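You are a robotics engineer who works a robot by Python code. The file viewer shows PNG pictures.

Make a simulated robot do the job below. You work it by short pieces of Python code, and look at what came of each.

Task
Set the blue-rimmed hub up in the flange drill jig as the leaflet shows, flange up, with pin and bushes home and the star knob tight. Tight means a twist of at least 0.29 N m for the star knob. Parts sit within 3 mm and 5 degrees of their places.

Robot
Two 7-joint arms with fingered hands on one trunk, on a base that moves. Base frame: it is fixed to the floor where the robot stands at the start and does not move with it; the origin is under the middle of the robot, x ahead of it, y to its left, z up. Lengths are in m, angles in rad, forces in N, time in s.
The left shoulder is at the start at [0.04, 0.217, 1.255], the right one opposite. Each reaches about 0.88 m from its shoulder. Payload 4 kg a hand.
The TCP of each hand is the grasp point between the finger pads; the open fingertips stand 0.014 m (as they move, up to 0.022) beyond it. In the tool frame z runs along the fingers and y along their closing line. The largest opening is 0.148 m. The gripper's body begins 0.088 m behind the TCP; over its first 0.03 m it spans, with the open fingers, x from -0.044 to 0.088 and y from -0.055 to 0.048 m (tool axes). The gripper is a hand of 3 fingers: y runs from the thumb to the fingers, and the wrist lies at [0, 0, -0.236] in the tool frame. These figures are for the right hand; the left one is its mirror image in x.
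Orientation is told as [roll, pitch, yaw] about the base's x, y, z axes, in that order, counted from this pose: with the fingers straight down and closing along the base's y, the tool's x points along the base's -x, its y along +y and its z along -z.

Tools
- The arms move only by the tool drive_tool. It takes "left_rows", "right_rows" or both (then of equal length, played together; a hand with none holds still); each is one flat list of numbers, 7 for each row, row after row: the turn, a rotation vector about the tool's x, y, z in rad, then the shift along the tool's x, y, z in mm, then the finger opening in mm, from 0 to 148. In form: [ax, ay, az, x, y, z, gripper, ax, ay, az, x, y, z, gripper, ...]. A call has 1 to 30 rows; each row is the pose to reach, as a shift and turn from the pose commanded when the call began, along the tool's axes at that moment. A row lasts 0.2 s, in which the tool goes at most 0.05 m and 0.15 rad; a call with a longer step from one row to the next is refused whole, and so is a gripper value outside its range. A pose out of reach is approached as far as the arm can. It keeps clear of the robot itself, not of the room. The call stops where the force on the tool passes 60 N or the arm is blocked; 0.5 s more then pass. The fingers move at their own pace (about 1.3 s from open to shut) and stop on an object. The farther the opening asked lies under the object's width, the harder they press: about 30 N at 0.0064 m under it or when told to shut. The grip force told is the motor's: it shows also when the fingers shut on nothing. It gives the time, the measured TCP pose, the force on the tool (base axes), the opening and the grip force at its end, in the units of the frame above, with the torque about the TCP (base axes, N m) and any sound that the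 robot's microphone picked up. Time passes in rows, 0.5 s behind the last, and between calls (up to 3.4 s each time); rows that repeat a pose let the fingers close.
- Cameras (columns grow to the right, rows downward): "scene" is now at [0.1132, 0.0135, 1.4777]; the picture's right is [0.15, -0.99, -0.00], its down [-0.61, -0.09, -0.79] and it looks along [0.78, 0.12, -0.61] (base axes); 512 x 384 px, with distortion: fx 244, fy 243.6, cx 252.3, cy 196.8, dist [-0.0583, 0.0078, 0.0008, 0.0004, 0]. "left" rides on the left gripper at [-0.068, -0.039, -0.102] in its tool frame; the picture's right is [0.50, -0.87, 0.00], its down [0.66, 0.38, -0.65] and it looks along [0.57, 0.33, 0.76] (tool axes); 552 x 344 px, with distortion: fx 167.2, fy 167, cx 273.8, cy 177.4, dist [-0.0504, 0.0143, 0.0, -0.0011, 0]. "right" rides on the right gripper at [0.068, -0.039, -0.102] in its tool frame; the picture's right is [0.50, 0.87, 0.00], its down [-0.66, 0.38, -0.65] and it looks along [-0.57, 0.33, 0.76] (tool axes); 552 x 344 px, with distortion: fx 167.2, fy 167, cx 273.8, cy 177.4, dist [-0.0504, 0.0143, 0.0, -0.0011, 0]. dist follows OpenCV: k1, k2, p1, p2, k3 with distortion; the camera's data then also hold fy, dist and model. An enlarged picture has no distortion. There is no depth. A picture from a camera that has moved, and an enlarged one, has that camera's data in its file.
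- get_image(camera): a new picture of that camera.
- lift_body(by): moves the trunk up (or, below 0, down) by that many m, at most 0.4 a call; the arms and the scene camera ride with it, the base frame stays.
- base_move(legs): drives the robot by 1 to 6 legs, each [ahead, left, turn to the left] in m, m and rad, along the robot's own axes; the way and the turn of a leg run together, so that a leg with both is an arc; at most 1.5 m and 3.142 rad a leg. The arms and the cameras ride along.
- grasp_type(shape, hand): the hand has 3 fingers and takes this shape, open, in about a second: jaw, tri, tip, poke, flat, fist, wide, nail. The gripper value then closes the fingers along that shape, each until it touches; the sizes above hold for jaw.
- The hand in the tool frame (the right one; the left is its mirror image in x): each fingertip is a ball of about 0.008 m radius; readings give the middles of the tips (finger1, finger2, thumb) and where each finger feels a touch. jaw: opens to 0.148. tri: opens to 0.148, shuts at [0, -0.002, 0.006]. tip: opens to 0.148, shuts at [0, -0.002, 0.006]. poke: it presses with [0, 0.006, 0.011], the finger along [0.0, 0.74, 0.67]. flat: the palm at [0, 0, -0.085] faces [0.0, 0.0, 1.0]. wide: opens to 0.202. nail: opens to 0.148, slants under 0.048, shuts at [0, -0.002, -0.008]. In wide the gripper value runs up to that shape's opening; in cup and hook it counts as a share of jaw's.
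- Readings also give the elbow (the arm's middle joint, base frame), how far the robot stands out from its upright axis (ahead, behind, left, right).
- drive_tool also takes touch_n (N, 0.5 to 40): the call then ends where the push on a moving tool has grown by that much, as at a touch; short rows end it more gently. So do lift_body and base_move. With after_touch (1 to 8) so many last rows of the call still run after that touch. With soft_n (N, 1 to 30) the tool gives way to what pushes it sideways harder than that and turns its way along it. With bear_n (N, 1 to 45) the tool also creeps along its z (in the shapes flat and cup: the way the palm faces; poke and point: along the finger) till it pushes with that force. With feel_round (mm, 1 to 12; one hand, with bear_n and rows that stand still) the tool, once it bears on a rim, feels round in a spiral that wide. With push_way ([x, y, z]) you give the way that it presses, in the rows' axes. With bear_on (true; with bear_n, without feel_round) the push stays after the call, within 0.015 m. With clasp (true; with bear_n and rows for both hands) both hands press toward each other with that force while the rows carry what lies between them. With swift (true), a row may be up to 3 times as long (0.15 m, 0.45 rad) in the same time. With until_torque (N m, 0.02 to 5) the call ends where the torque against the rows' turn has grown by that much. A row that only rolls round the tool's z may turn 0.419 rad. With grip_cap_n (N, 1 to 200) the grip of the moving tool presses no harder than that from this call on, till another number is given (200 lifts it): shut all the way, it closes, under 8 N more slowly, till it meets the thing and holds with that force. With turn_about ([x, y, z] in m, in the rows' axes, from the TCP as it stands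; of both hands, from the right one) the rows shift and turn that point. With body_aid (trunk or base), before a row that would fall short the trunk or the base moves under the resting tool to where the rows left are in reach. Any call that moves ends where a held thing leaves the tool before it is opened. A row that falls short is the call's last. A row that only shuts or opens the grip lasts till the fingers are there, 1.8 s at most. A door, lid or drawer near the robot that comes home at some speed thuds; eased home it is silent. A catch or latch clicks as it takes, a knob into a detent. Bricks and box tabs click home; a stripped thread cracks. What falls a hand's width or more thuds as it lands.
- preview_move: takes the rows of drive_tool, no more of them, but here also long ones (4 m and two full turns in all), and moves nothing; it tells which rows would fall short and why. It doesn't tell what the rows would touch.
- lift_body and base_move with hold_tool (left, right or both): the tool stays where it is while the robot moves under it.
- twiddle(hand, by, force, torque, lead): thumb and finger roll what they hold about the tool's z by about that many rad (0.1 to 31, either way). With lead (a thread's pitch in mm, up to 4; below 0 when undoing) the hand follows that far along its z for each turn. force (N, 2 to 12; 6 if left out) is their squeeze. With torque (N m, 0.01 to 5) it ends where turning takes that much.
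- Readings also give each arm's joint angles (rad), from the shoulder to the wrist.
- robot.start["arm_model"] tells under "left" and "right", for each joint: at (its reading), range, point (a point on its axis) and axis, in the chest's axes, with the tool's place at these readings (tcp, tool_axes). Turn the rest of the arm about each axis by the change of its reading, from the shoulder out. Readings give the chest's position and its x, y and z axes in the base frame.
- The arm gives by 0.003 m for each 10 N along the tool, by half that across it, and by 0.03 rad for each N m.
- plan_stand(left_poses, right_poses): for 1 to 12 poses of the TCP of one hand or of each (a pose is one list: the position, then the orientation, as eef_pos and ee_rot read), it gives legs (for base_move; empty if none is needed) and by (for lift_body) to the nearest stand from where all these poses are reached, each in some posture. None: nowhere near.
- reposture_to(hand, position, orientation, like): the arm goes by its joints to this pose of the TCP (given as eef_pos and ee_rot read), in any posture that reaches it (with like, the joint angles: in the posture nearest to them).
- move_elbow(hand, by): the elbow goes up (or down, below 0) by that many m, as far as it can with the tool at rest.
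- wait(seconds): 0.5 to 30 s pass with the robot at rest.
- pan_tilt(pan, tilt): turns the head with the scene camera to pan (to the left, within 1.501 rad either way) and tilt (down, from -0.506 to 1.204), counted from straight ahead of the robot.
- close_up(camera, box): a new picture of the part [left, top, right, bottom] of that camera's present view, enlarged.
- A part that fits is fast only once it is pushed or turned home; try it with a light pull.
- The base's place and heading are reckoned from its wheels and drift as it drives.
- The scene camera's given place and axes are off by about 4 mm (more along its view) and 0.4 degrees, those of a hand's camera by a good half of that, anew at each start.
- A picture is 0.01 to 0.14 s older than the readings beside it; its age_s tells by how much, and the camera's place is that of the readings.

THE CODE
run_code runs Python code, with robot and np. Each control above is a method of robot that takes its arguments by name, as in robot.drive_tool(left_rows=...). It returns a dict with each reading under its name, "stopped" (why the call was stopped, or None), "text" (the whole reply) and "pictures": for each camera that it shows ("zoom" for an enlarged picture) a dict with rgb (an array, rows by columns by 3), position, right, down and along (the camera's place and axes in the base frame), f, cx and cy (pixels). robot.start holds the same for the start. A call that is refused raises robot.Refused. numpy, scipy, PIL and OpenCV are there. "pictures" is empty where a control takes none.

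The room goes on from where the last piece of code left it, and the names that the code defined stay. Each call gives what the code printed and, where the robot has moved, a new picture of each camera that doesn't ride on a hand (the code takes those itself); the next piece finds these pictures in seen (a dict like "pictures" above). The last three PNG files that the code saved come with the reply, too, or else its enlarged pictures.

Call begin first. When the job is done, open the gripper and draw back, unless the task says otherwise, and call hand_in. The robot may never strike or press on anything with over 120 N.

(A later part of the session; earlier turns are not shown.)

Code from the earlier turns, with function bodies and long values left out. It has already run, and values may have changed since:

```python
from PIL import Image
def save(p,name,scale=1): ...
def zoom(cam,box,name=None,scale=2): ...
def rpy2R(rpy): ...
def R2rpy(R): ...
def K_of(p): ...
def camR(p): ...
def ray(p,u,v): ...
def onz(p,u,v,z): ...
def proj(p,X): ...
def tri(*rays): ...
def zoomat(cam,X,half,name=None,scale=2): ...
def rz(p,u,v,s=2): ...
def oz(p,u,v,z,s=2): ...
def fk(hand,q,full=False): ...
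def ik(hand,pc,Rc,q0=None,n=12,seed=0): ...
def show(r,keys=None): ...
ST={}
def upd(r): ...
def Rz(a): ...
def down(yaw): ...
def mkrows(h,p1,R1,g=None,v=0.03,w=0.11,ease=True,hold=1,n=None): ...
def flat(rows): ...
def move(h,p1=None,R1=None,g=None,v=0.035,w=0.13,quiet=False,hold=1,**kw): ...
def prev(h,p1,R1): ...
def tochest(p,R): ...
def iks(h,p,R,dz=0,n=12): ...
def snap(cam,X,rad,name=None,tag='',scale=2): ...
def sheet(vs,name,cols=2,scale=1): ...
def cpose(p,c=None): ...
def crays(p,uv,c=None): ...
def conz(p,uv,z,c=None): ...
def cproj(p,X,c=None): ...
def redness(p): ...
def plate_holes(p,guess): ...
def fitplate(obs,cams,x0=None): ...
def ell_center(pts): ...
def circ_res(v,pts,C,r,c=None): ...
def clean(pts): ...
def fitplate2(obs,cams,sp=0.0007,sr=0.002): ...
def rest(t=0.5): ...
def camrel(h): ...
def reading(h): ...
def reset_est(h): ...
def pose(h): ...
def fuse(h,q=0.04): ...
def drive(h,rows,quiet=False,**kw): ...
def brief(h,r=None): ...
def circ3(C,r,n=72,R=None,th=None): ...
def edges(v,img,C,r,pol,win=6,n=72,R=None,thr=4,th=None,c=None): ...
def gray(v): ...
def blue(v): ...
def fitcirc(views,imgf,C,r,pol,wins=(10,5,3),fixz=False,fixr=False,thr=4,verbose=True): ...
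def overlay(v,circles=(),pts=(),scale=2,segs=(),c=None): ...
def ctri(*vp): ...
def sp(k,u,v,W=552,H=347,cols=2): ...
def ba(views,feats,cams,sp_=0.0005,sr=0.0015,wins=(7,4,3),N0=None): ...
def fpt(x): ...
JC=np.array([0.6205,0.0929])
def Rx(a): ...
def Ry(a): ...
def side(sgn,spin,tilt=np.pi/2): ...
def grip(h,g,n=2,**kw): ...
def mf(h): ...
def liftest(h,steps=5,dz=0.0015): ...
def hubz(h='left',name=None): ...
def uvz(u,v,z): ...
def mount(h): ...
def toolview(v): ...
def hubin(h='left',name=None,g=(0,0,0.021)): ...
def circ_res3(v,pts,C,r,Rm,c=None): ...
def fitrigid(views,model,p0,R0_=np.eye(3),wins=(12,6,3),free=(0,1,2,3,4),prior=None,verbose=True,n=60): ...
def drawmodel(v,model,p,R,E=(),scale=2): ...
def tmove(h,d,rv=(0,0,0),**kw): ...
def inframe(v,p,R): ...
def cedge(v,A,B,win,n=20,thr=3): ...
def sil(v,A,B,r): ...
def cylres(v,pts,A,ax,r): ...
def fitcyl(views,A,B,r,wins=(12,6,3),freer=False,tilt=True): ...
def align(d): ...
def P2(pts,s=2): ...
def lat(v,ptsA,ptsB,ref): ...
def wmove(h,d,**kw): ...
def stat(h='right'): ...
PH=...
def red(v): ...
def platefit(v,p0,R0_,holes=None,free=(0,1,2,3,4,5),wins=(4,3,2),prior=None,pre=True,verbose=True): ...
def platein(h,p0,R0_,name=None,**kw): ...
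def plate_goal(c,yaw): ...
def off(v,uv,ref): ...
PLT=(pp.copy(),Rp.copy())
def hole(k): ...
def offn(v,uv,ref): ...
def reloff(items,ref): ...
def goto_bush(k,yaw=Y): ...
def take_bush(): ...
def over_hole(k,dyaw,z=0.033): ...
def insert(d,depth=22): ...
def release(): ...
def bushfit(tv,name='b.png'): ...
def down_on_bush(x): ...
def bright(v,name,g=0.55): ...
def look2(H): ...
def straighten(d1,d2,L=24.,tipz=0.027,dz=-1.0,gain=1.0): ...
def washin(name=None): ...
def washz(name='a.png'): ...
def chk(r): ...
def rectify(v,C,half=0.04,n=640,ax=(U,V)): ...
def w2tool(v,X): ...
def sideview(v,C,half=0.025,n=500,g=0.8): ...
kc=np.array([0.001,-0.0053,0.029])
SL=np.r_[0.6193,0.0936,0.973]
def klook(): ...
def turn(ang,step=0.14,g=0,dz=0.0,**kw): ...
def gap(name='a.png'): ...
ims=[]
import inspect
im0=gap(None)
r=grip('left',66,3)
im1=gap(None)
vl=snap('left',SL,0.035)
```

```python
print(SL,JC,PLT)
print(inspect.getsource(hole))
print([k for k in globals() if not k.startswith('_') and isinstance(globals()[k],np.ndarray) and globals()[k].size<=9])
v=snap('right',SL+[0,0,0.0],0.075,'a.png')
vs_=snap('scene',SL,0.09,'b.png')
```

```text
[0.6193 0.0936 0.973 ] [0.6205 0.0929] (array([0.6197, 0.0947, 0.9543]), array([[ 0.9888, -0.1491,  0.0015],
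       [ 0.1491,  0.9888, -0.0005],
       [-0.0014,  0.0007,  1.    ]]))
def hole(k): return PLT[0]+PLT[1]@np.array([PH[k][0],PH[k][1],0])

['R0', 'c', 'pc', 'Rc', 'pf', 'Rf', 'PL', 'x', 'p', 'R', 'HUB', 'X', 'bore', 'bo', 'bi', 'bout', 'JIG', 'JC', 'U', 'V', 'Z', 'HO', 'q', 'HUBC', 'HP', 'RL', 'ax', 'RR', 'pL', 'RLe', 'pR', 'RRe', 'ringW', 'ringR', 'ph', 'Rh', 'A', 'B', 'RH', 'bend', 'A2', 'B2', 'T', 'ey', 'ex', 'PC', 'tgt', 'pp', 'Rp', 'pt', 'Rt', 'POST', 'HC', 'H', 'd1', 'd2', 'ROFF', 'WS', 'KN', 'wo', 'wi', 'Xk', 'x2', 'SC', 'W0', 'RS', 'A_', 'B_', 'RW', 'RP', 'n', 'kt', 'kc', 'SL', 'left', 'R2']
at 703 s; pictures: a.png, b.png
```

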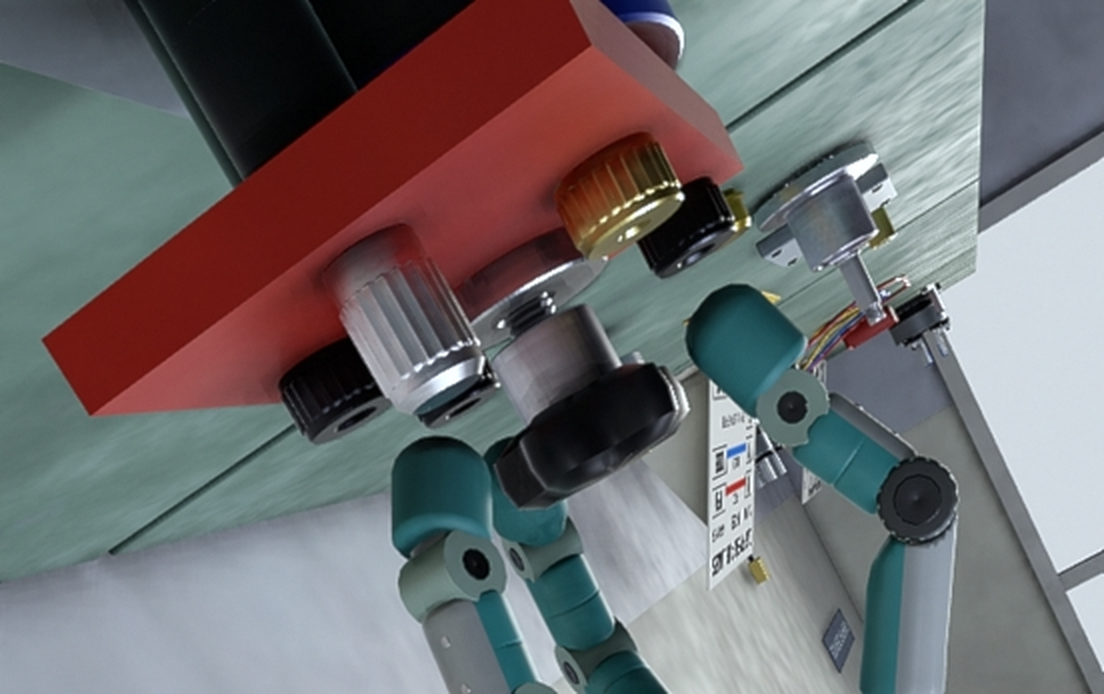

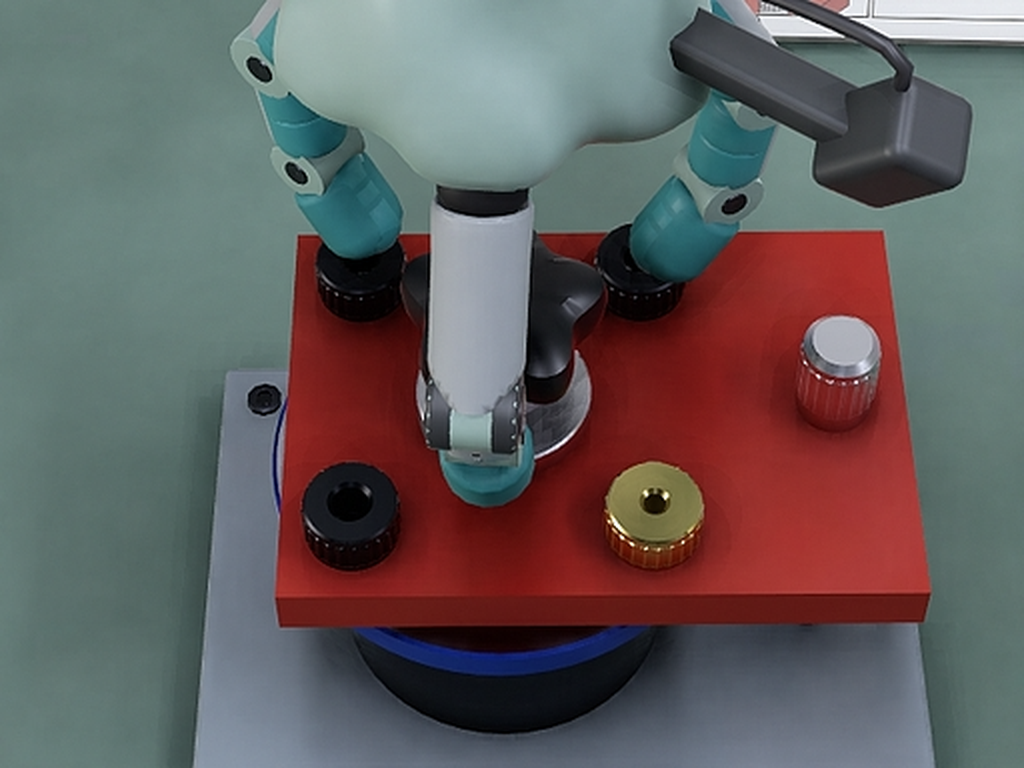

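```python
print(PH)
def kax():
    p,R=pose('left'); return p+R@np.array([kc[0],kc[1],0.0])
print('axis before',kax())
p_b,R_b=pose('left')
r=turn(-2.513,g=66); print(ST['left_joint angles'], kax())
r=turn(-2.513,g=66); print(ST['left_joint angles'], kax())
vl=snap('left',SL,0.035); bright(vl,'c.png',0.7)
im1=gap('a.png')
```

```text
{'ctr': (0, 0, 0.0063), 'pinh': (0, -0.08, 0.0049), 'BR': (0.035, -0.035, 0.00695), 'BL': (0.035, 0.035, 0.00695), 'FR': (-0.035, -0.035, 0.00695), 'FL': (-0.035, 0.035, 0.00695)}
axis before [0.6204 0.0951 0.9949]
left t 706.9 pos [0.6167 0.0986 0.9929] est [0.6167 0.0986 0.9929] rot [0.001 0.    0.995] F [-0.3, 0.2, -0.1] T [-0.03, 0.0, 0.0] w 0.0663 gf 0.2 | stop: None
   > left_mean force: [0.42, -0.24, 0.05]
   > right_mean force: [0.3, -0.22, 0.17]
[1.977, 0.101, -2.206, 1.831, -1.553, 1.087, 0.466] [0.6206 0.0949 0.9929]
left t 711.0 pos [0.622  0.0898 0.9919] est [0.622  0.0898 0.9919] rot [-0.001  0.004 -2.772] F [-0.7, 0.3, 0.7] T [0.0, -0.02, 0.01] w 0.0663 gf 0.0 | stop: None
   > left_mean force: [0.18, -0.39, 0.49]
   > right_mean force: [0.03, -0.17, -0.02]
[2.004, 0.056, -2.239, 1.803, -1.492, 1.045, 2.976] [0.621  0.0951 0.9919]
at 711 s; pictures: scene, c.png, a.png
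```

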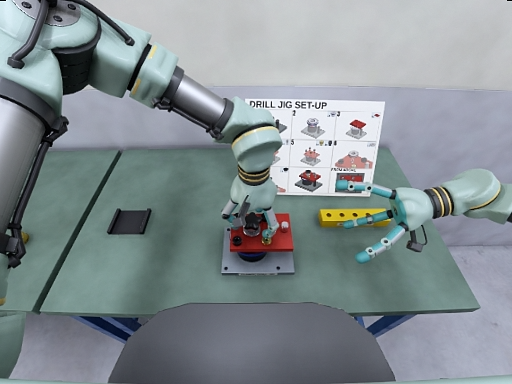

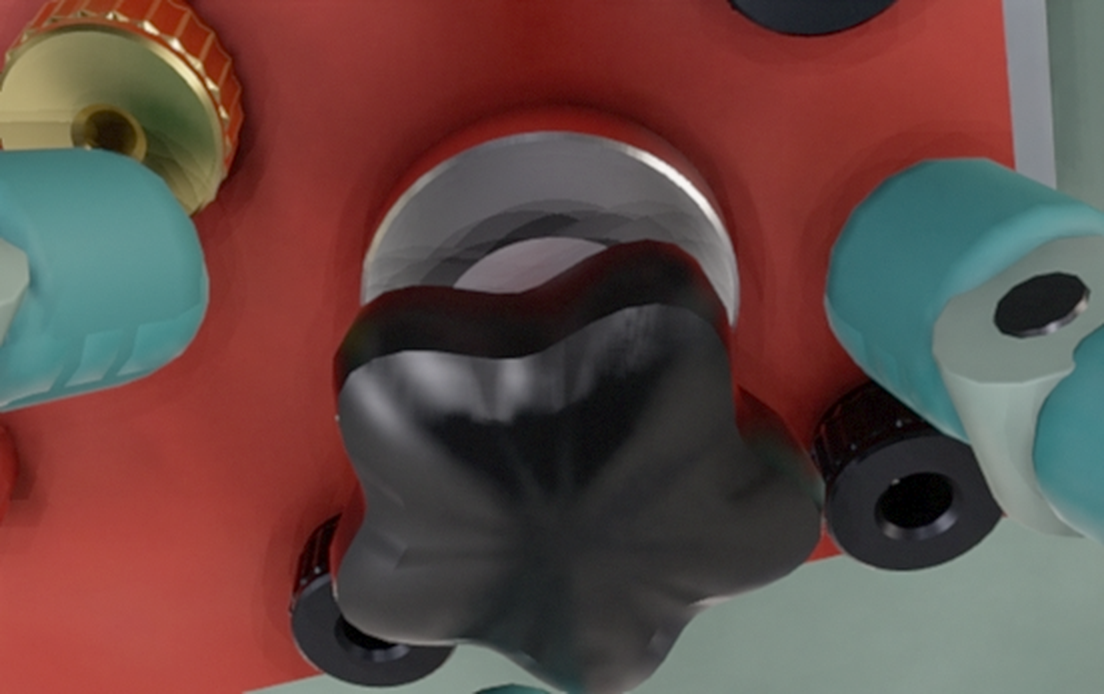

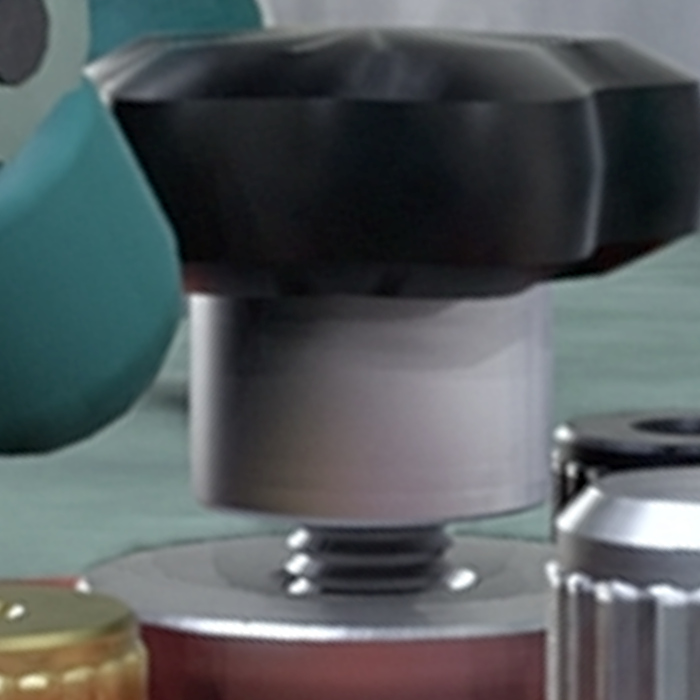

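```python
AX=np.array([0.6203,0.0948])
def centre(z,yaw=None,g=66):
    reset_est('left')
    yaw=ST['left_ee_rot'][2] if yaw is None else yaw
    R=down(yaw); p=np.array([AX[0],AX[1],z])-R@np.array([kc[0],kc[1],0.0])
    r=move('left',p,R,g=g,quiet=True)
    print('centred',ST['left_eef_pos'],ST['left_ee_rot'],kax(),ST['left_joint angles'][-1])
print(pose('left')[1]-down(ST['left_ee_rot'][2]))
```

```text
[[-0.      0.      0.0034]
 [-0.      0.      0.0024]
 [ 0.004  -0.001   0.    ]]
at 711 s; pictures: none, as the robot has not moved
```

```python
centre(0.9952,yaw=-2.79)
r=grip('left',0,3,grip_cap_n=18)
print(ST['left_touch'] if 'left_touch' in ST else None)
im1=gap('a.png')
```

```text
centred [0.6214, 0.0893, 0.9964] [0.003, -0.007, -2.791] [0.6204 0.0947 0.9958] 2.937
left t 714.0 pos [0.6208 0.0895 0.9955] est [0.6211 0.0894 0.9957] rot [ 0.003 -0.007 -2.793] F [1.1, -3.1, -0.2] T [0.04, 0.02, 0.0] w 0.0392 gf 17.7 | stop: None
   > left_mean force: [-0.07, -0.46, -0.04]
   > left_touch: [[-0.0136, 0.0079, 0.0031], [0.0145, 0.0077, 0.0041], [0.0005, -0.0233, 0.0051]]
   > right_mean force: [0.03, 0.01, -0.16]
   tips [[-0.0141, 0.0126, 0.0028], [0.0163, 0.0121, 0.0043], [-0.0001, -0.0291, 0.0058]]
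[[-0.0136, 0.0079, 0.0031], [0.0145, 0.0077, 0.0041], [0.0005, -0.0233, 0.0051]]
at 714 s; pictures: scene, a.png
```

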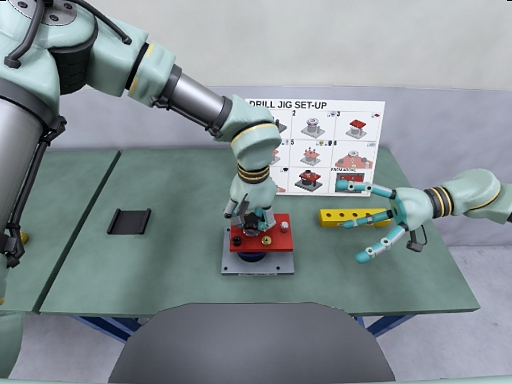

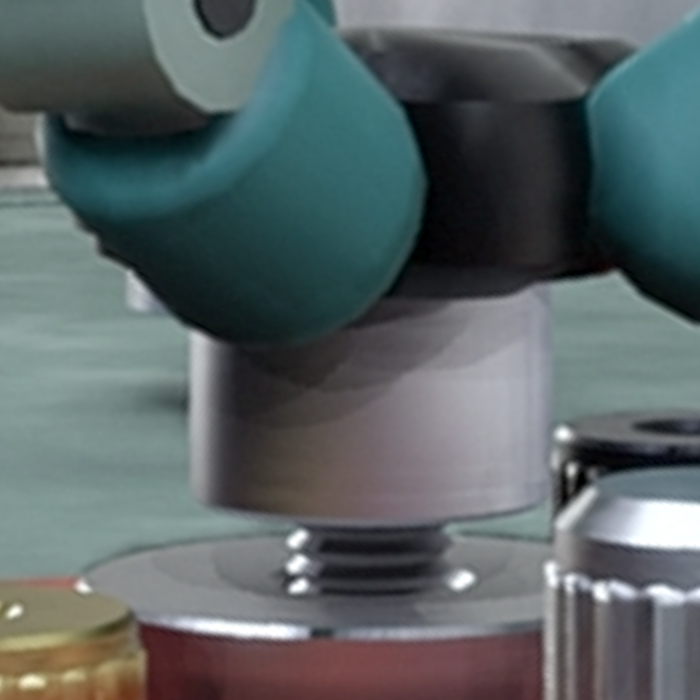

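```python
im0=gap(None)
r=turn(2.513,bear_n=3,until_torque=0.2); print(ST['left_joint angles'][-1],kax())
if not r['stopped']:
    r=turn(2.513,bear_n=3,until_torque=0.2); print(ST['left_joint angles'][-1],kax())
im1=gap(None)
Image.fromarray(np.hstack([im0,im1])).save('a.png')
```

```text
left t 718.2 pos [0.6131 0.0995 0.9948] est [0.6131 0.0995 0.9948] rot [0.005 0.    0.976] F [-4.9, -0.2, 3.5] T [-0.01, -0.07, 0.0] w 0.0389 gf 17.7 | stop: None
   > left_mean force: [-4.62, -0.19, 3.39]
   > left_touch: [[-0.0136, 0.006, 0.0038], [0.0158, 0.0055, 0.0044], [0.0009, -0.0248, 0.005]]
   > right_mean force: [0.62, 0.38, 0.23]
0.443 [0.6169 0.0957 0.9948]
left t 722.4 pos [0.6277 0.094  0.9951] est [0.6277 0.094  0.9951] rot [ 0.001 -0.001 -1.535] F [3.5, 1.3, 3.4] T [-0.05, 0.06, 0.06] w 0.0389 gf 17.9 | stop: None
   > left_mean force: [3.55, 0.69, 3.02]
   > left_touch: [[-0.0136, 0.0063, 0.004], [0.014, 0.0062, 0.004], [0.0004, -0.0267, 0.0049]]
   > right_mean force: [0.11, -0.29, -0.49]
-2.103 [0.6224 0.0948 0.9951]
at 722 s; pictures: scene, a.png
```

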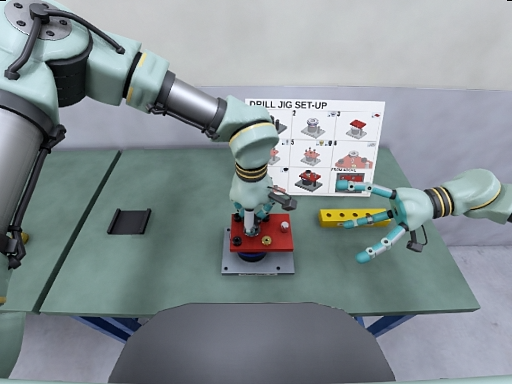

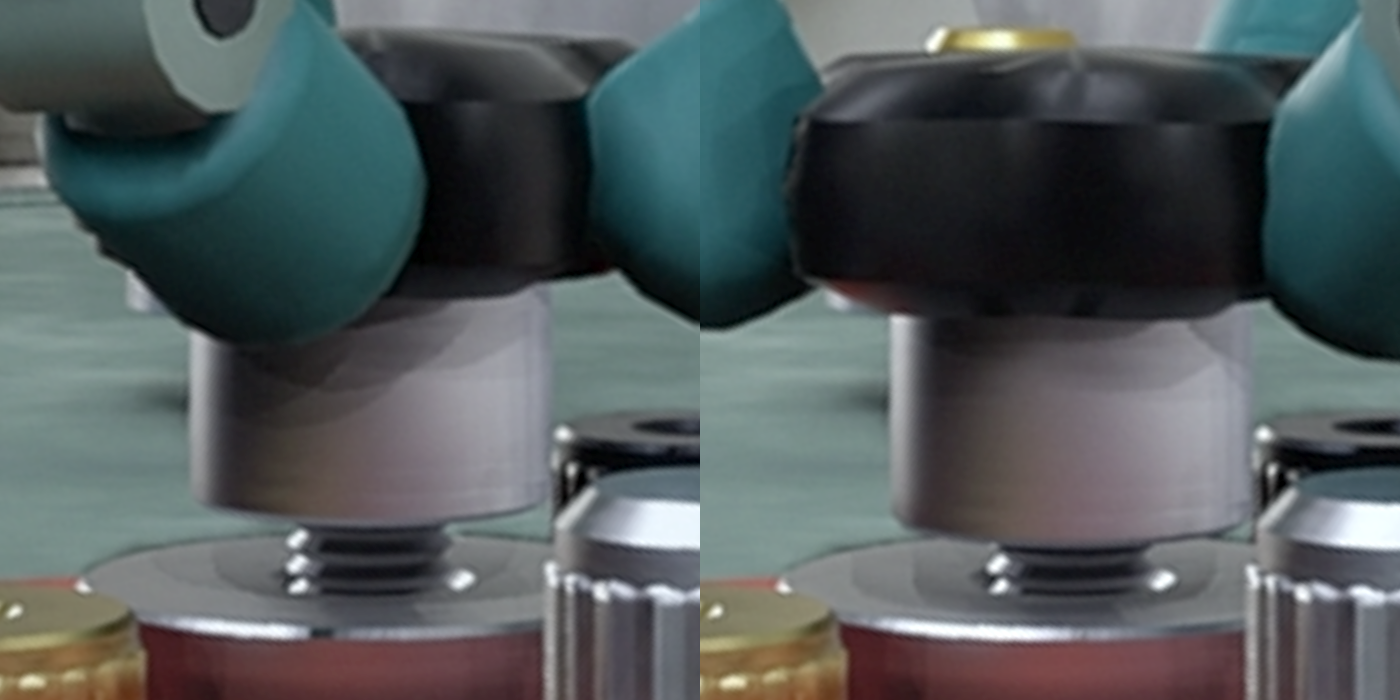

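```python
def back(z,n72=4):
    grip('left',66,3)
    y0=ST['left_ee_rot'][2]
    a=n72*2*np.pi/5
    k=2 if a>3.5 else 1
    for i in range(k):
        r=turn(-a/k,g=66,dz=-0.7,quiet=True)
        if r['stopped']: return r
    print('back',ST['left_eef_pos'],ST['left_joint angles'][-1],kax())
    yw=(y0+a+np.pi)%(2*np.pi)-np.pi
    centre(z,yaw=yw)
    return r
kc[0]=0.0005; kc[1]=-0.0062
r=back(0.9938)
if not r['stopped']:
    r=grip('left',0,3,grip_cap_n=18)
    im0=gap(None)
    r=turn(2.513,bear_n=3,until_torque=0.2); print(ST['left_joint angles'][-1],kax())
    if not r['stopped']:
        r=turn(2.513,bear_n=3,until_torque=0.2); print(ST['left_joint angles'][-1],kax())
    im1=gap(None)
    Image.fromarray(np.hstack([im0,im1])).save('a.png')
```

```text
left t 724.9 pos [0.6278 0.0939 0.9952] est [0.6278 0.0939 0.9952] rot [-0.001 -0.001 -1.537] F [-0.1, -0.4, -0.1] T [0.01, 0.0, 0.02] w 0.0671 gf 0.1 | stop: None
   > left_mean force: [0.93, 0.23, 0.47]
   > right_mean force: [0.06, 0.21, -0.05]
   tips [[-0.0344, 0.0211, 0.0058], [0.0348, 0.0212, 0.0055], [0.0002, -0.041, 0.0066]]
back [0.6217, 0.0884, 0.9942] 2.941 [0.62   0.0944 0.9942]
centred [0.622, 0.0884, 0.9939] [0.003, 0.0, -2.792] [0.6203 0.0946 0.9938] 2.951
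left t 736.2 pos [0.6229 0.0869 0.9931] est [0.6223 0.088  0.9936] rot [ 0.003  0.    -2.793] F [0.9, -2.4, 1.1] T [0.02, 0.05, -0.02] w 0.0381 gf 17.8 | stop: None
   > left_mean force: [0.31, -0.93, 0.14]
   > left_touch: [[-0.0123, 0.0067, 0.0034], [0.0124, 0.0077, 0.0031], [-0.0001, -0.0248, 0.0049]]
   > right_mean force: [-0.16, 0.01, -0.11]
   tips [[-0.0144, 0.0116, 0.0044], [0.0146, 0.0111, 0.0037], [-0.0002, -0.0301, 0.0046]]
left t 740.7 pos [0.6131 0.0998 0.9927] est [0.6131 0.0998 0.9927] rot [ 0.001 -0.004  0.975] F [-4.2, 1.6, 3.3] T [0.03, -0.01, -0.01] w 0.0387 gf 17.6 | stop: None
   > left_mean force: [-3.71, 0.7, 3.26]
   > left_touch: [[-0.0133, 0.0051, 0.004], [0.0144, 0.0055, 0.0045], [0.0, -0.0257, 0.0057]]
   > right_mean force: [0.22, -0.16, -0.08]
0.463 [0.618  0.0959 0.9927]
left t 744.9 pos [0.6266 0.0944 0.9921] est [0.6266 0.0944 0.9921] rot [ 0.008  0.001 -1.535] F [4.9, -0.3, 2.6] T [-0.04, 0.04, 0.06] w 0.0389 gf 17.3 | stop: None
   > left_mean force: [4.17, 0.69, 2.47]
   > left_touch: [[-0.0138, 0.0046, 0.0042], [0.0136, 0.0044, 0.0039], [-0.0002, -0.0273, 0.0048]]
   > right_mean force: [0.09, 0.16, 0.37]
-2.089 [0.6204 0.0947 0.9921]
at 745 s; pictures: scene, a.png
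```

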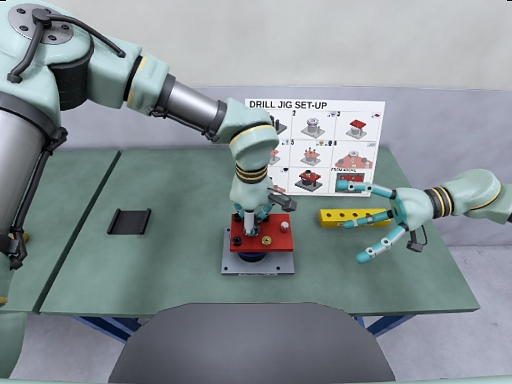

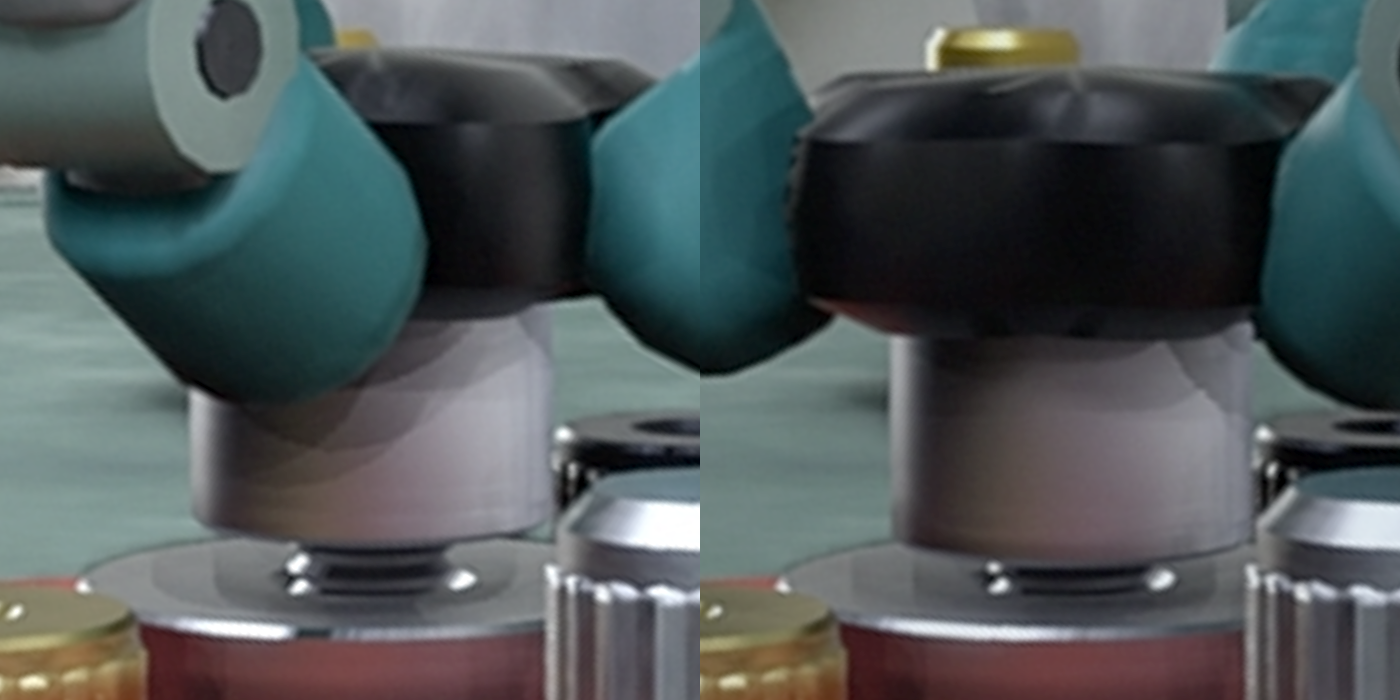

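```python
r=back(0.9925)
if not r['stopped']:
    r=grip('left',0,3,grip_cap_n=18)
    im0=gap(None)
    r=turn(2.513,bear_n=3,until_torque=0.2); print(ST['left_joint angles'][-1],kax())
    if not r['stopped']:
        r=turn(2.513,bear_n=3,until_torque=0.2); print(ST['left_joint angles'][-1],kax())
    im1=gap(None)
    Image.fromarray(np.hstack([im0,im1])).save('a.png')
```

```text
left t 747.5 pos [0.6263 0.0943 0.992 ] est [0.6264 0.0943 0.992 ] rot [ 0.006  0.001 -1.536] F [-0.4, 0.0, 0.1] T [0.0, -0.05, 0.0] w 0.0651 gf 0.0 | stop: None
   > left_mean force: [0.64, 0.18, 0.38]
   > right_mean force: [0.24, 0.11, -0.04]
   tips [[-0.0363, 0.0211, 0.0058], [0.0351, 0.0199, 0.0066], [-0.0003, -0.0411, 0.0062]]
back [0.6203, 0.0882, 0.9916] 2.936 [0.6187 0.0942 0.9916]
centred [0.6223, 0.0885, 0.9922] [0.003, -0.006, -2.794] [0.6205 0.0946 0.9923] 2.915
left t 758.7 pos [0.6227 0.088  0.9919] est [0.6223 0.0884 0.9922] rot [ 0.003 -0.006 -2.794] F [0.3, -3.2, 1.5] T [0.02, 0.03, -0.01] w 0.0381 gf 17.7 | stop: None
   > left_mean force: [-0.16, -0.31, 0.17]
   > left_touch: [[-0.0132, 0.0071, 0.0043], [0.0131, 0.0072, 0.0041], [0.0006, -0.0253, 0.0048]]
   > right_mean force: [0.02, -0.02, -0.1]
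   tips [[-0.0156, 0.012, 0.0046], [0.015, 0.0111, 0.0042], [-0.0012, -0.03, 0.0052]]
left t 762.8 pos [0.6124 0.0989 0.9923] est [0.6124 0.0989 0.9923] rot [0.007 0.006 0.98 ] F [-5.7, -2.0, 3.6] T [-0.02, -0.05, 0.05] w 0.038 gf 18.1 | stop: None
   > left_mean force: [-5.89, -1.43, 3.56]
   > left_touch: [[-0.0129, 0.0062, 0.004], [0.0139, 0.0048, 0.0046], [0.0015, -0.0262, 0.0048]]
   > right_mean force: [0.0, 0.02, 0.22]
0.442 [0.6173 0.095  0.9923]
left t 767.0 pos [0.6287 0.0941 0.9898] est [0.6287 0.0941 0.9898] rot [-0.002 -0.004 -1.537] F [1.6, 0.6, 2.5] T [-0.05, 0.06, 0.05] w 0.0381 gf 18.0 | stop: None
   > left_mean force: [1.65, -0.24, 2.8]
   > left_touch: [[-0.0135, 0.0053, 0.0042], [0.0141, 0.0039, 0.0043], [0.0011, -0.0267, 0.0051]]
   > right_mean force: [0.01, -0.01, 0.13]
-2.114 [0.6225 0.0944 0.9898]
at 767 s; pictures: scene, a.png
```

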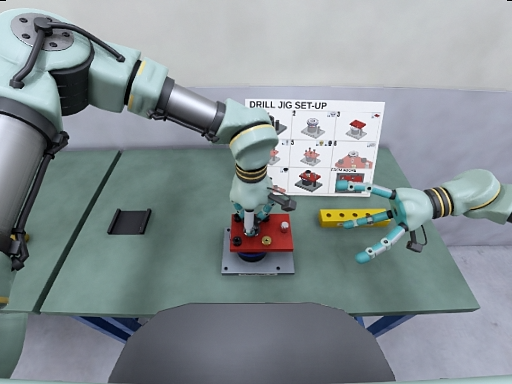

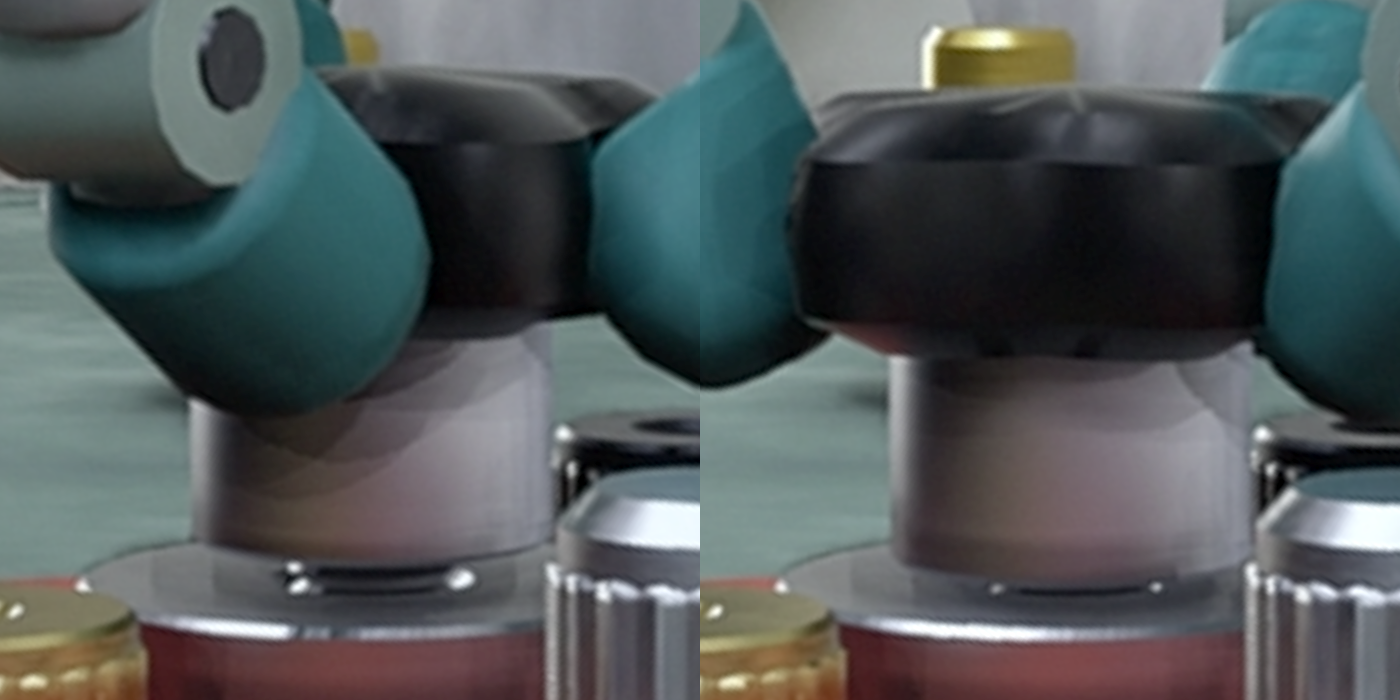

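```python
def ktq():
    # torque about the knob axis (base z), reaction on the tool
    F=np.array(ST.get('left_mean force',ST['left_ft_force'])); T=np.array(ST['left_torque']); p=np.array(ST['left_eef_pos'])
    rr=np.array([p[0]-AX[0],p[1]-AX[1],0]); return round(float((T+np.cross(rr,F))[2]),3)
r=back(0.991)
if not r['stopped']:
    r=grip('left',0,3,grip_cap_n=20)
    im0=gap(None)
    for i in range(3):
        r=turn(5.027/3,step=0.07,bear_n=3,until_torque=0.2); print(ST['left_joint angles'][-1],kax(),'tq',ktq())
        if r['stopped']: break
    im1=gap(None)
    Image.fromarray(np.hstack([im0,im1])).save('a.png')
```

```text
left t 768.6 pos [0.6273 0.096  0.9905] est [0.628  0.0951 0.9902] rot [-0.003 -0.002 -1.535] F [-0.3, -1.0, 0.8] T [-0.02, 0.01, -0.01] w 0.0673 gf 0.1 | stop: None
   > left_mean force: [0.67, 0.09, 1.25]
   > right_mean force: [-0.06, -0.04, -0.04]
   tips [[-0.0362, 0.0209, 0.005], [0.0345, 0.0197, 0.0061], [-0.0002, -0.0411, 0.0066]]
back [0.6229, 0.0897, 0.9917] 2.89 [0.6213 0.0957 0.9917]
centred [0.6213, 0.0894, 0.9912] [-0.001, -0.004, -2.794] [0.62   0.0951 0.9911] 2.892
left t 780.0 pos [0.6224 0.0894 0.9898] est [0.6219 0.0892 0.9906] rot [-0.004 -0.005 -2.795] F [1.0, -1.5, 0.1] T [0.02, -0.02, -0.01] w 0.0375 gf 16.2 | stop: None
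   > left_mean force: [0.15, -0.42, -0.11]
   > left_touch: [[-0.013, 0.0073, 0.0039], [0.0137, 0.0066, 0.0039], [-0.0002, -0.025, 0.0048]]
   > right_mean force: [0.09, -0.1, 0.02]
   tips [[-0.0156, 0.012, 0.004], [0.0143, 0.0119, 0.0042], [0.0001, -0.0309, 0.0056]]
left t 785.3 pos [0.6126 0.0927 0.9885] est [0.6126 0.0927 0.9885] rot [-0.001 -0.004  1.813] F [-3.7, -2.4, 2.3] T [0.05, -0.05, 0.04] w 0.0375 gf 19.7 | stop: None
   > left_mean force: [-3.15, -3.56, 2.89]
   > left_touch: [[-0.0134, 0.0063, 0.0034], [0.0145, 0.0051, 0.0035], [0.0, -0.0263, 0.0055]]
   > right_mean force: [-0.15, -0.32, -0.02]
1.281 [0.6187 0.0937 0.9885] tq 0.061
left t 790.8 pos [0.618  0.1016 0.9883] est [0.618  0.1016 0.9883] rot [-0.001 -0.003  0.144] F [-2.0, 2.2, 3.0] T [-0.01, -0.01, 0.03] w 0.0379 gf 19.8 | stop: None
   > left_mean force: [-2.04, 3.1, 2.3]
   > left_touch: [[-0.0133, 0.0058, 0.0037], [0.013, 0.0052, 0.0043], [-0.0002, -0.0265, 0.0055]]
   > right_mean force: [-0.3, 0.43, 0.37]
-0.398 [0.6184 0.0954 0.9883] tq 0.037
left t 796.2 pos [0.6282 0.0951 0.988 ] est [0.6282 0.0951 0.988 ] rot [ 0.003  0.    -1.534] F [3.3, 0.0, 3.2] T [0.0, 0.02, 0.03] w 0.0379 gf 20.2 | stop: None
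   > left_mean force: [3.77, 0.61, 2.72]
   > left_touch: [[-0.014, 0.006, 0.0044], [0.0127, 0.0052, 0.0042], [0.0003, -0.0264, 0.0053]]
   > right_mean force: [-0.67, -0.21, 0.1]
-2.093 [0.622  0.0954 0.988 ] tq 0.034
at 796 s; pictures: scene, a.png
```

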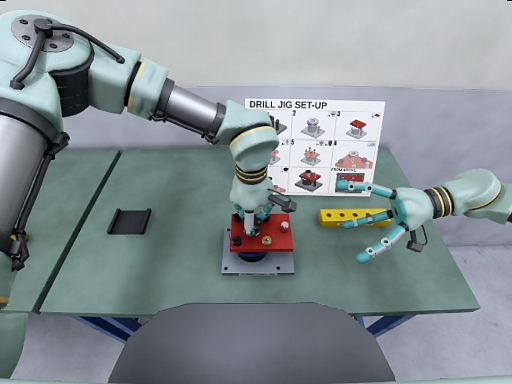

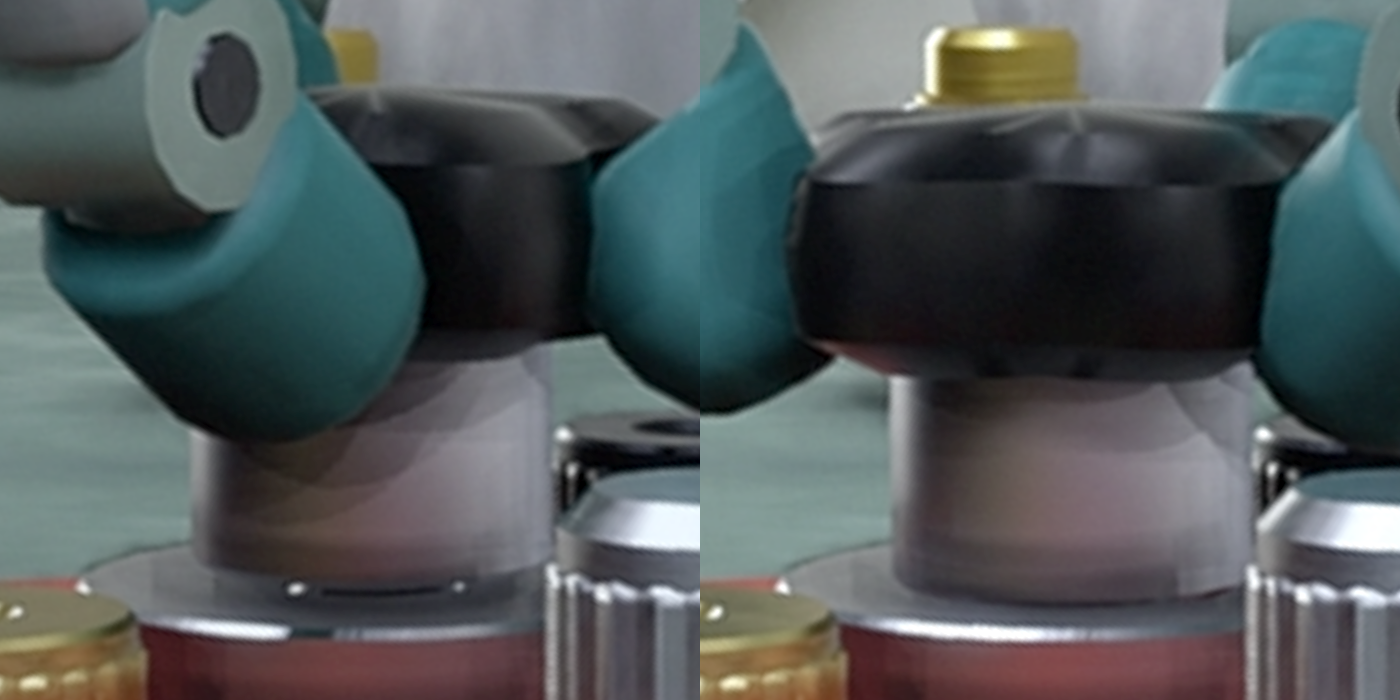

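```python
r=back(0.9895,n72=3)
if not r['stopped']:
    r=grip('left',0,4,grip_cap_n=26)
    im0=gap(None)
    for i in range(3):
        r=turn(1.1,step=0.04,bear_n=3,until_torque=0.2); print(ST['left_joint angles'][-1],kax(),'tq',ktq())
        if r['stopped'] or ktq()>0.15: break
    im1=gap(None)
    Image.fromarray(np.hstack([im0,im1])).save('a.png')
```

```text
left t 798.3 pos [0.6278 0.095  0.9878] est [0.628  0.095  0.9879] rot [ 0.001  0.002 -1.535] F [0.6, 0.0, -0.1] T [0.01, 0.02, -0.02] w 0.0674 gf 0.1 | stop: None
   > left_mean force: [0.45, -0.27, 0.73]
   > right_mean force: [-0.07, -0.08, -0.06]
   tips [[-0.0364, 0.0211, 0.0055], [0.037, 0.0212, 0.0069], [0.0, -0.0411, 0.0059]]
back [0.6151, 0.0915, 0.9886] 1.669 [0.6203 0.0949 0.9886]
centred [0.6148, 0.0912, 0.9889] [-0.004, 0.003, 2.236] [0.6201 0.0947 0.9892] 1.681
left t 807.8 pos [0.6135 0.0905 0.989 ] est [0.6144 0.091  0.9891] rot [-0.004  0.002  2.234] F [-1.6, -0.8, -0.8] T [0.05, -0.03, -0.01] w 0.0387 gf 25.7 | stop: None
   > left_mean force: [-0.28, -0.47, 0.12]
   > left_touch: [[-0.0114, 0.0079, 0.0027], [0.0131, 0.0071, 0.0039], [-0.0001, -0.025, 0.0047]]
   > right_mean force: [-0.05, 0.19, 0.13]
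   tips [[-0.0136, 0.0114, 0.0028], [0.014, 0.011, 0.0037], [0.0002, -0.0284, 0.0055]]
left t 815.1 pos [0.6121 0.0968 0.9885] est [0.6121 0.0968 0.9885] rot [ 0.004 -0.008  1.281] F [-3.6, 0.3, 1.0] T [-0.02, -0.04, 0.06] w 0.0401 gf 26.0 | stop: stopped in row 26 (left hand): the torque grew by the amount asked; the commanded pose is now the measured one
   > left_touch: [[-0.0128, 0.005, 0.0032], [0.014, 0.0058, 0.0036], [-0.0002, -0.0267, 0.0051]]
   > stopped in row 26 (left hand): the torque grew by the amount asked; the commanded pose is now the measured one
0.744 [0.6179 0.0945 0.9885] tq 0.064
at 815 s; pictures: scene, a.png
```

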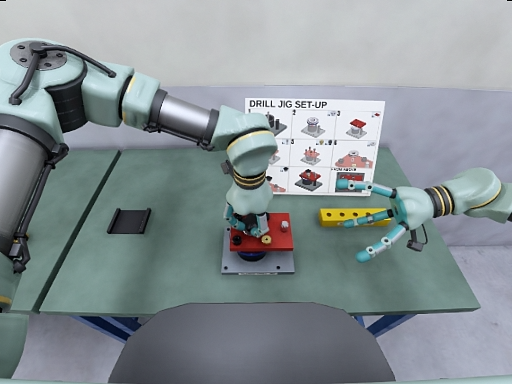

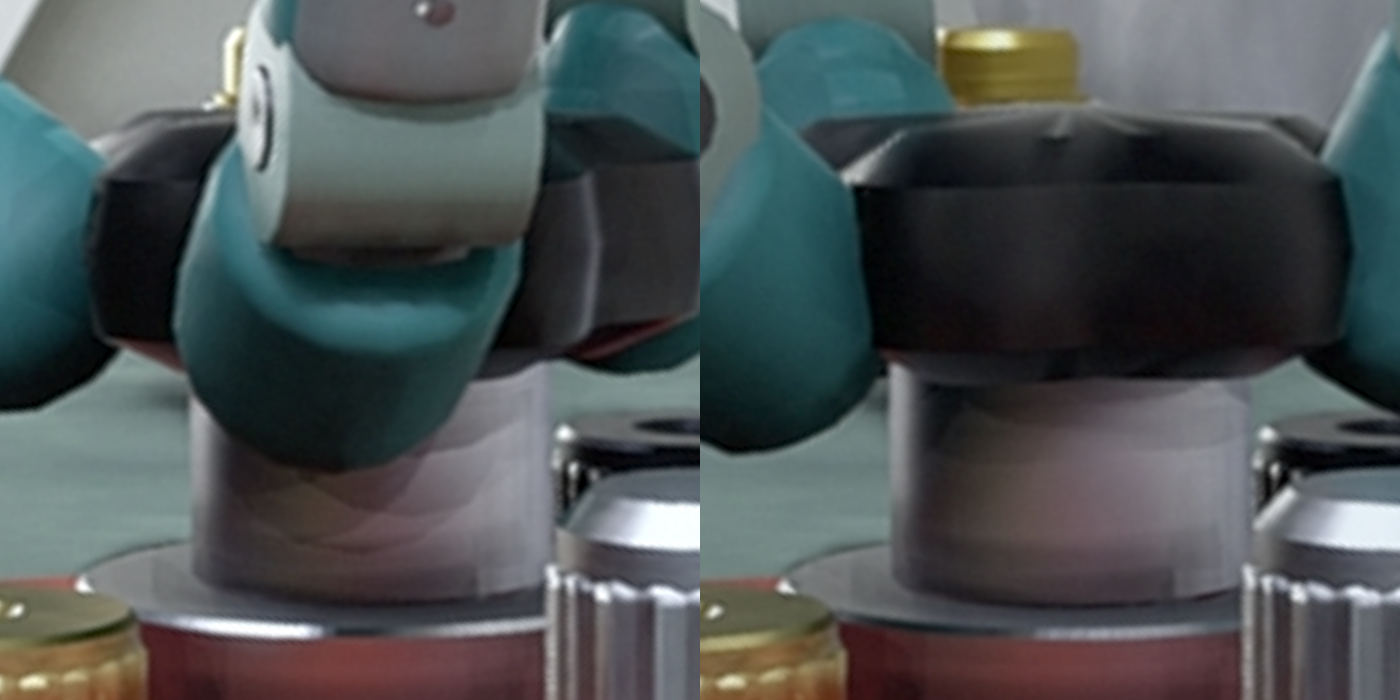

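```python
LOG=[]
def nudge(a,hold=3):
    n=max(1,int(np.ceil(a/0.02))); rows=[[0,0,a*i/n,0,0,0,0] for i in range(1,n+1)]+[[0,0,a,0,0,0,0]]*hold
    r=drive('left',rows,quiet=True,turn_about=[float(kc[0]),float(kc[1]),0.0])
    tq=ktq(); LOG.append((ST['left_ee_rot'][2],tq))
    print('yaw',ST['left_ee_rot'][2],'tq',tq,'T',ST['left_torque'],'F',ST.get('left_mean force'),'w',ST['left_width'],'gf',ST['left_gripper_force'],'touch',ST.get('left_touch'),[l for l in r['text'].split('\n') if 'sound' in l.lower() or 'crack' in l.lower()])
    return r,tq
for i in range(5):
    r,tq=nudge(0.04)
    if r['stopped'] or tq>0.4: break
im1=gap('a.png')
vl=snap('left',SL,0.035); bright(vl,'c.png',0.7)
```

```text
yaw 1.251 tq 0.22 T [0.01, -0.06, 0.21] F [-2.94, -0.37, 0.89] w 0.0399 gf 25.5 touch [[-0.0123, 0.0052, 0.0035], [0.0134, 0.0043, 0.0039], [0.0004, -0.0276, 0.0052]] []
yaw 1.205 tq 0.241 T [0.01, -0.01, 0.22] F [-2.65, -1.8, 0.33] w 0.0398 gf 26.1 touch [[-0.0128, 0.0058, 0.0028], [0.0142, 0.0038, 0.0039], [-0.0002, -0.0274, 0.0047]] []
yaw 1.162 tq 0.245 T [-0.03, -0.01, 0.23] F [-3.59, -0.66, 1.63] w 0.0398 gf 25.9 touch [[-0.013, 0.006, 0.0027], [0.0138, 0.0045, 0.004], [-0.0003, -0.0267, 0.0043]] []
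yaw 1.128 tq 0.312 T [-0.04, 0.0, 0.3] F [-2.77, -0.42, 0.32] w 0.0395 gf 25.8 touch [[-0.0129, 0.0047, 0.0021], [0.0141, 0.0042, 0.0043], [-0.0002, -0.027, 0.0053]] []
yaw 1.087 tq 0.335 T [0.05, 0.05, 0.34] F [-3.37, 1.43, 0.28] w 0.0391 gf 26.1 touch [[-0.0139, 0.0051, 0.0037], [0.014, 0.0043, 0.0043], [-0.0002, -0.0258, 0.005]] []
at 821 s; pictures: scene, a.png, c.png
```

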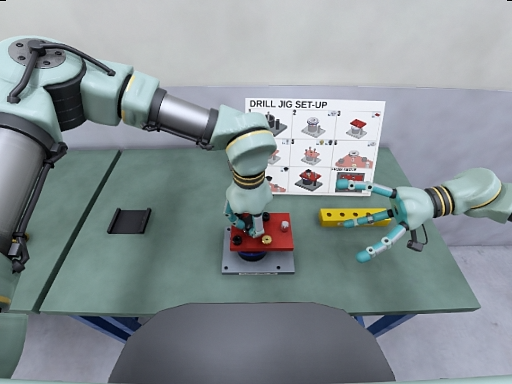

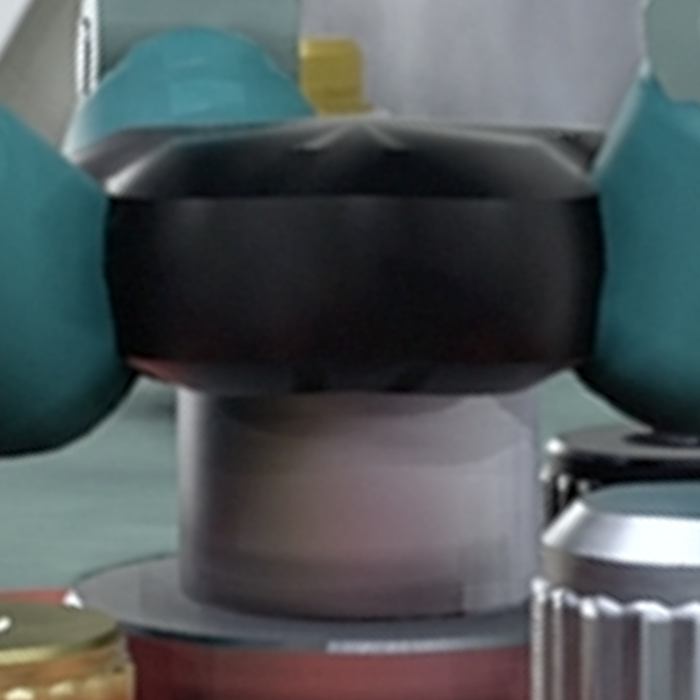

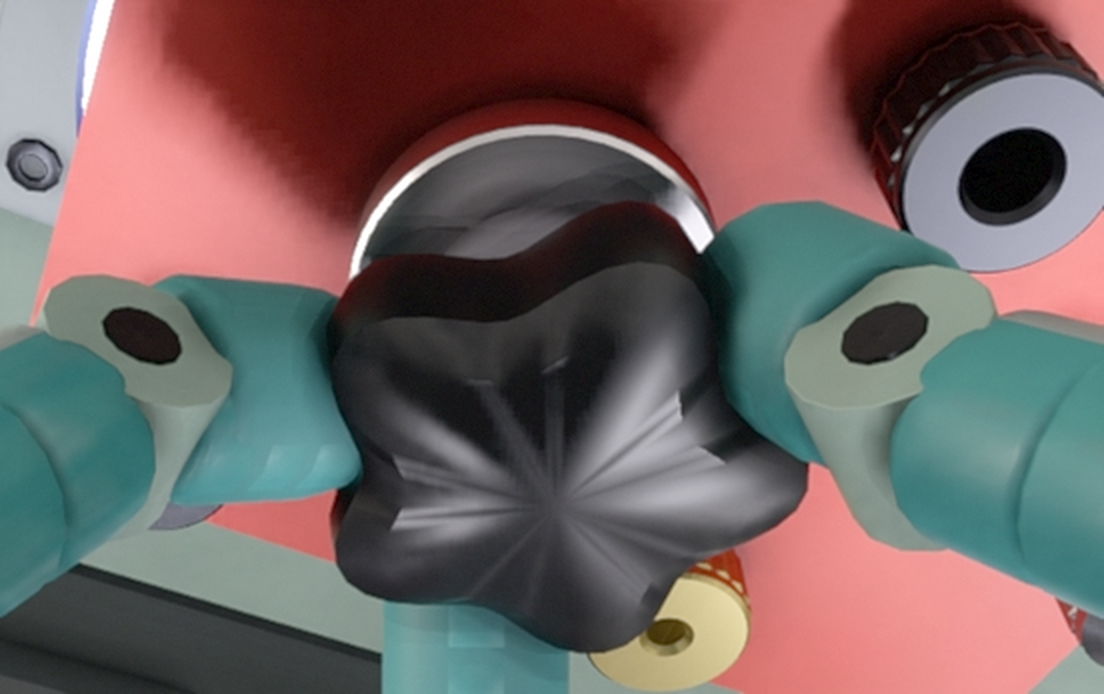

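```python
for i in range(8):
    r,tq=nudge(0.04)
    if r['stopped'] or (tq>0.5 and LOG[-2][1]>0.45): break
im1=gap('a.png')
vl=snap('left',SL,0.035); bright(vl,'c.png',0.7)
```

```text
yaw 1.047 tq 0.279 T [-0.02, 0.04, 0.29] F [-3.65, 2.4, 0.74] w 0.0395 gf 25.9 touch [[-0.013, 0.005, 0.0049], [0.0137, 0.0038, 0.0036], [0.0007, -0.0278, 0.0047]] []
yaw 1.008 tq 0.297 T [0.0, 0.06, 0.31] F [-3.45, 2.76, 2.05] w 0.0395 gf 25.6 touch [[-0.0131, 0.0053, 0.0036], [0.0142, 0.004, 0.0037], [-0.0005, -0.0271, 0.0058]] []
yaw 0.969 tq 0.332 T [0.01, 0.04, 0.33] F [-3.86, 2.0, 0.36] w 0.0395 gf 26.0 touch [[-0.013, 0.0051, 0.0042], [0.0143, 0.0041, 0.0045], [0.0008, -0.0271, 0.0048]] []
yaw 0.932 tq 0.366 T [0.01, 0.01, 0.37] F [-2.42, 2.26, 0.27] w 0.0395 gf 26.5 touch [[-0.0138, 0.0057, 0.0036], [0.0138, 0.0038, 0.0042], [0.0013, -0.0273, 0.0057]] []
yaw 0.892 tq 0.375 T [0.0, 0.0, 0.37] F [-3.51, 1.74, 0.26] w 0.0395 gf 26.2 touch [[-0.0127, 0.0048, 0.005], [0.0148, 0.004, 0.0038], [0.0013, -0.0264, 0.0049]] []
yaw 0.849 tq 0.358 T [-0.02, 0.0, 0.36] F [-1.7, 2.15, 0.64] w 0.0395 gf 25.9 touch [[-0.0131, 0.0048, 0.0043], [0.0143, 0.0039, 0.0041], [0.0011, -0.0271, 0.0044]] []
yaw 0.809 tq 0.308 T [-0.02, -0.02, 0.31] F [-1.86, 2.57, 2.83] w 0.0395 gf 25.6 touch [[-0.0133, 0.0052, 0.0035], [0.0133, 0.0032, 0.0041], [0.0014, -0.0276, 0.0053]] []
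yaw 0.77 tq 0.309 T [0.0, -0.01, 0.3] F [-3.01, 2.27, 2.51] w 0.0395 gf 25.8 touch [[-0.0132, 0.0049, 0.0041], [0.0138, 0.0037, 0.004], [0.0001, -0.0267, 0.0049]] []
at 830 s; pictures: scene, a.png, c.png
```

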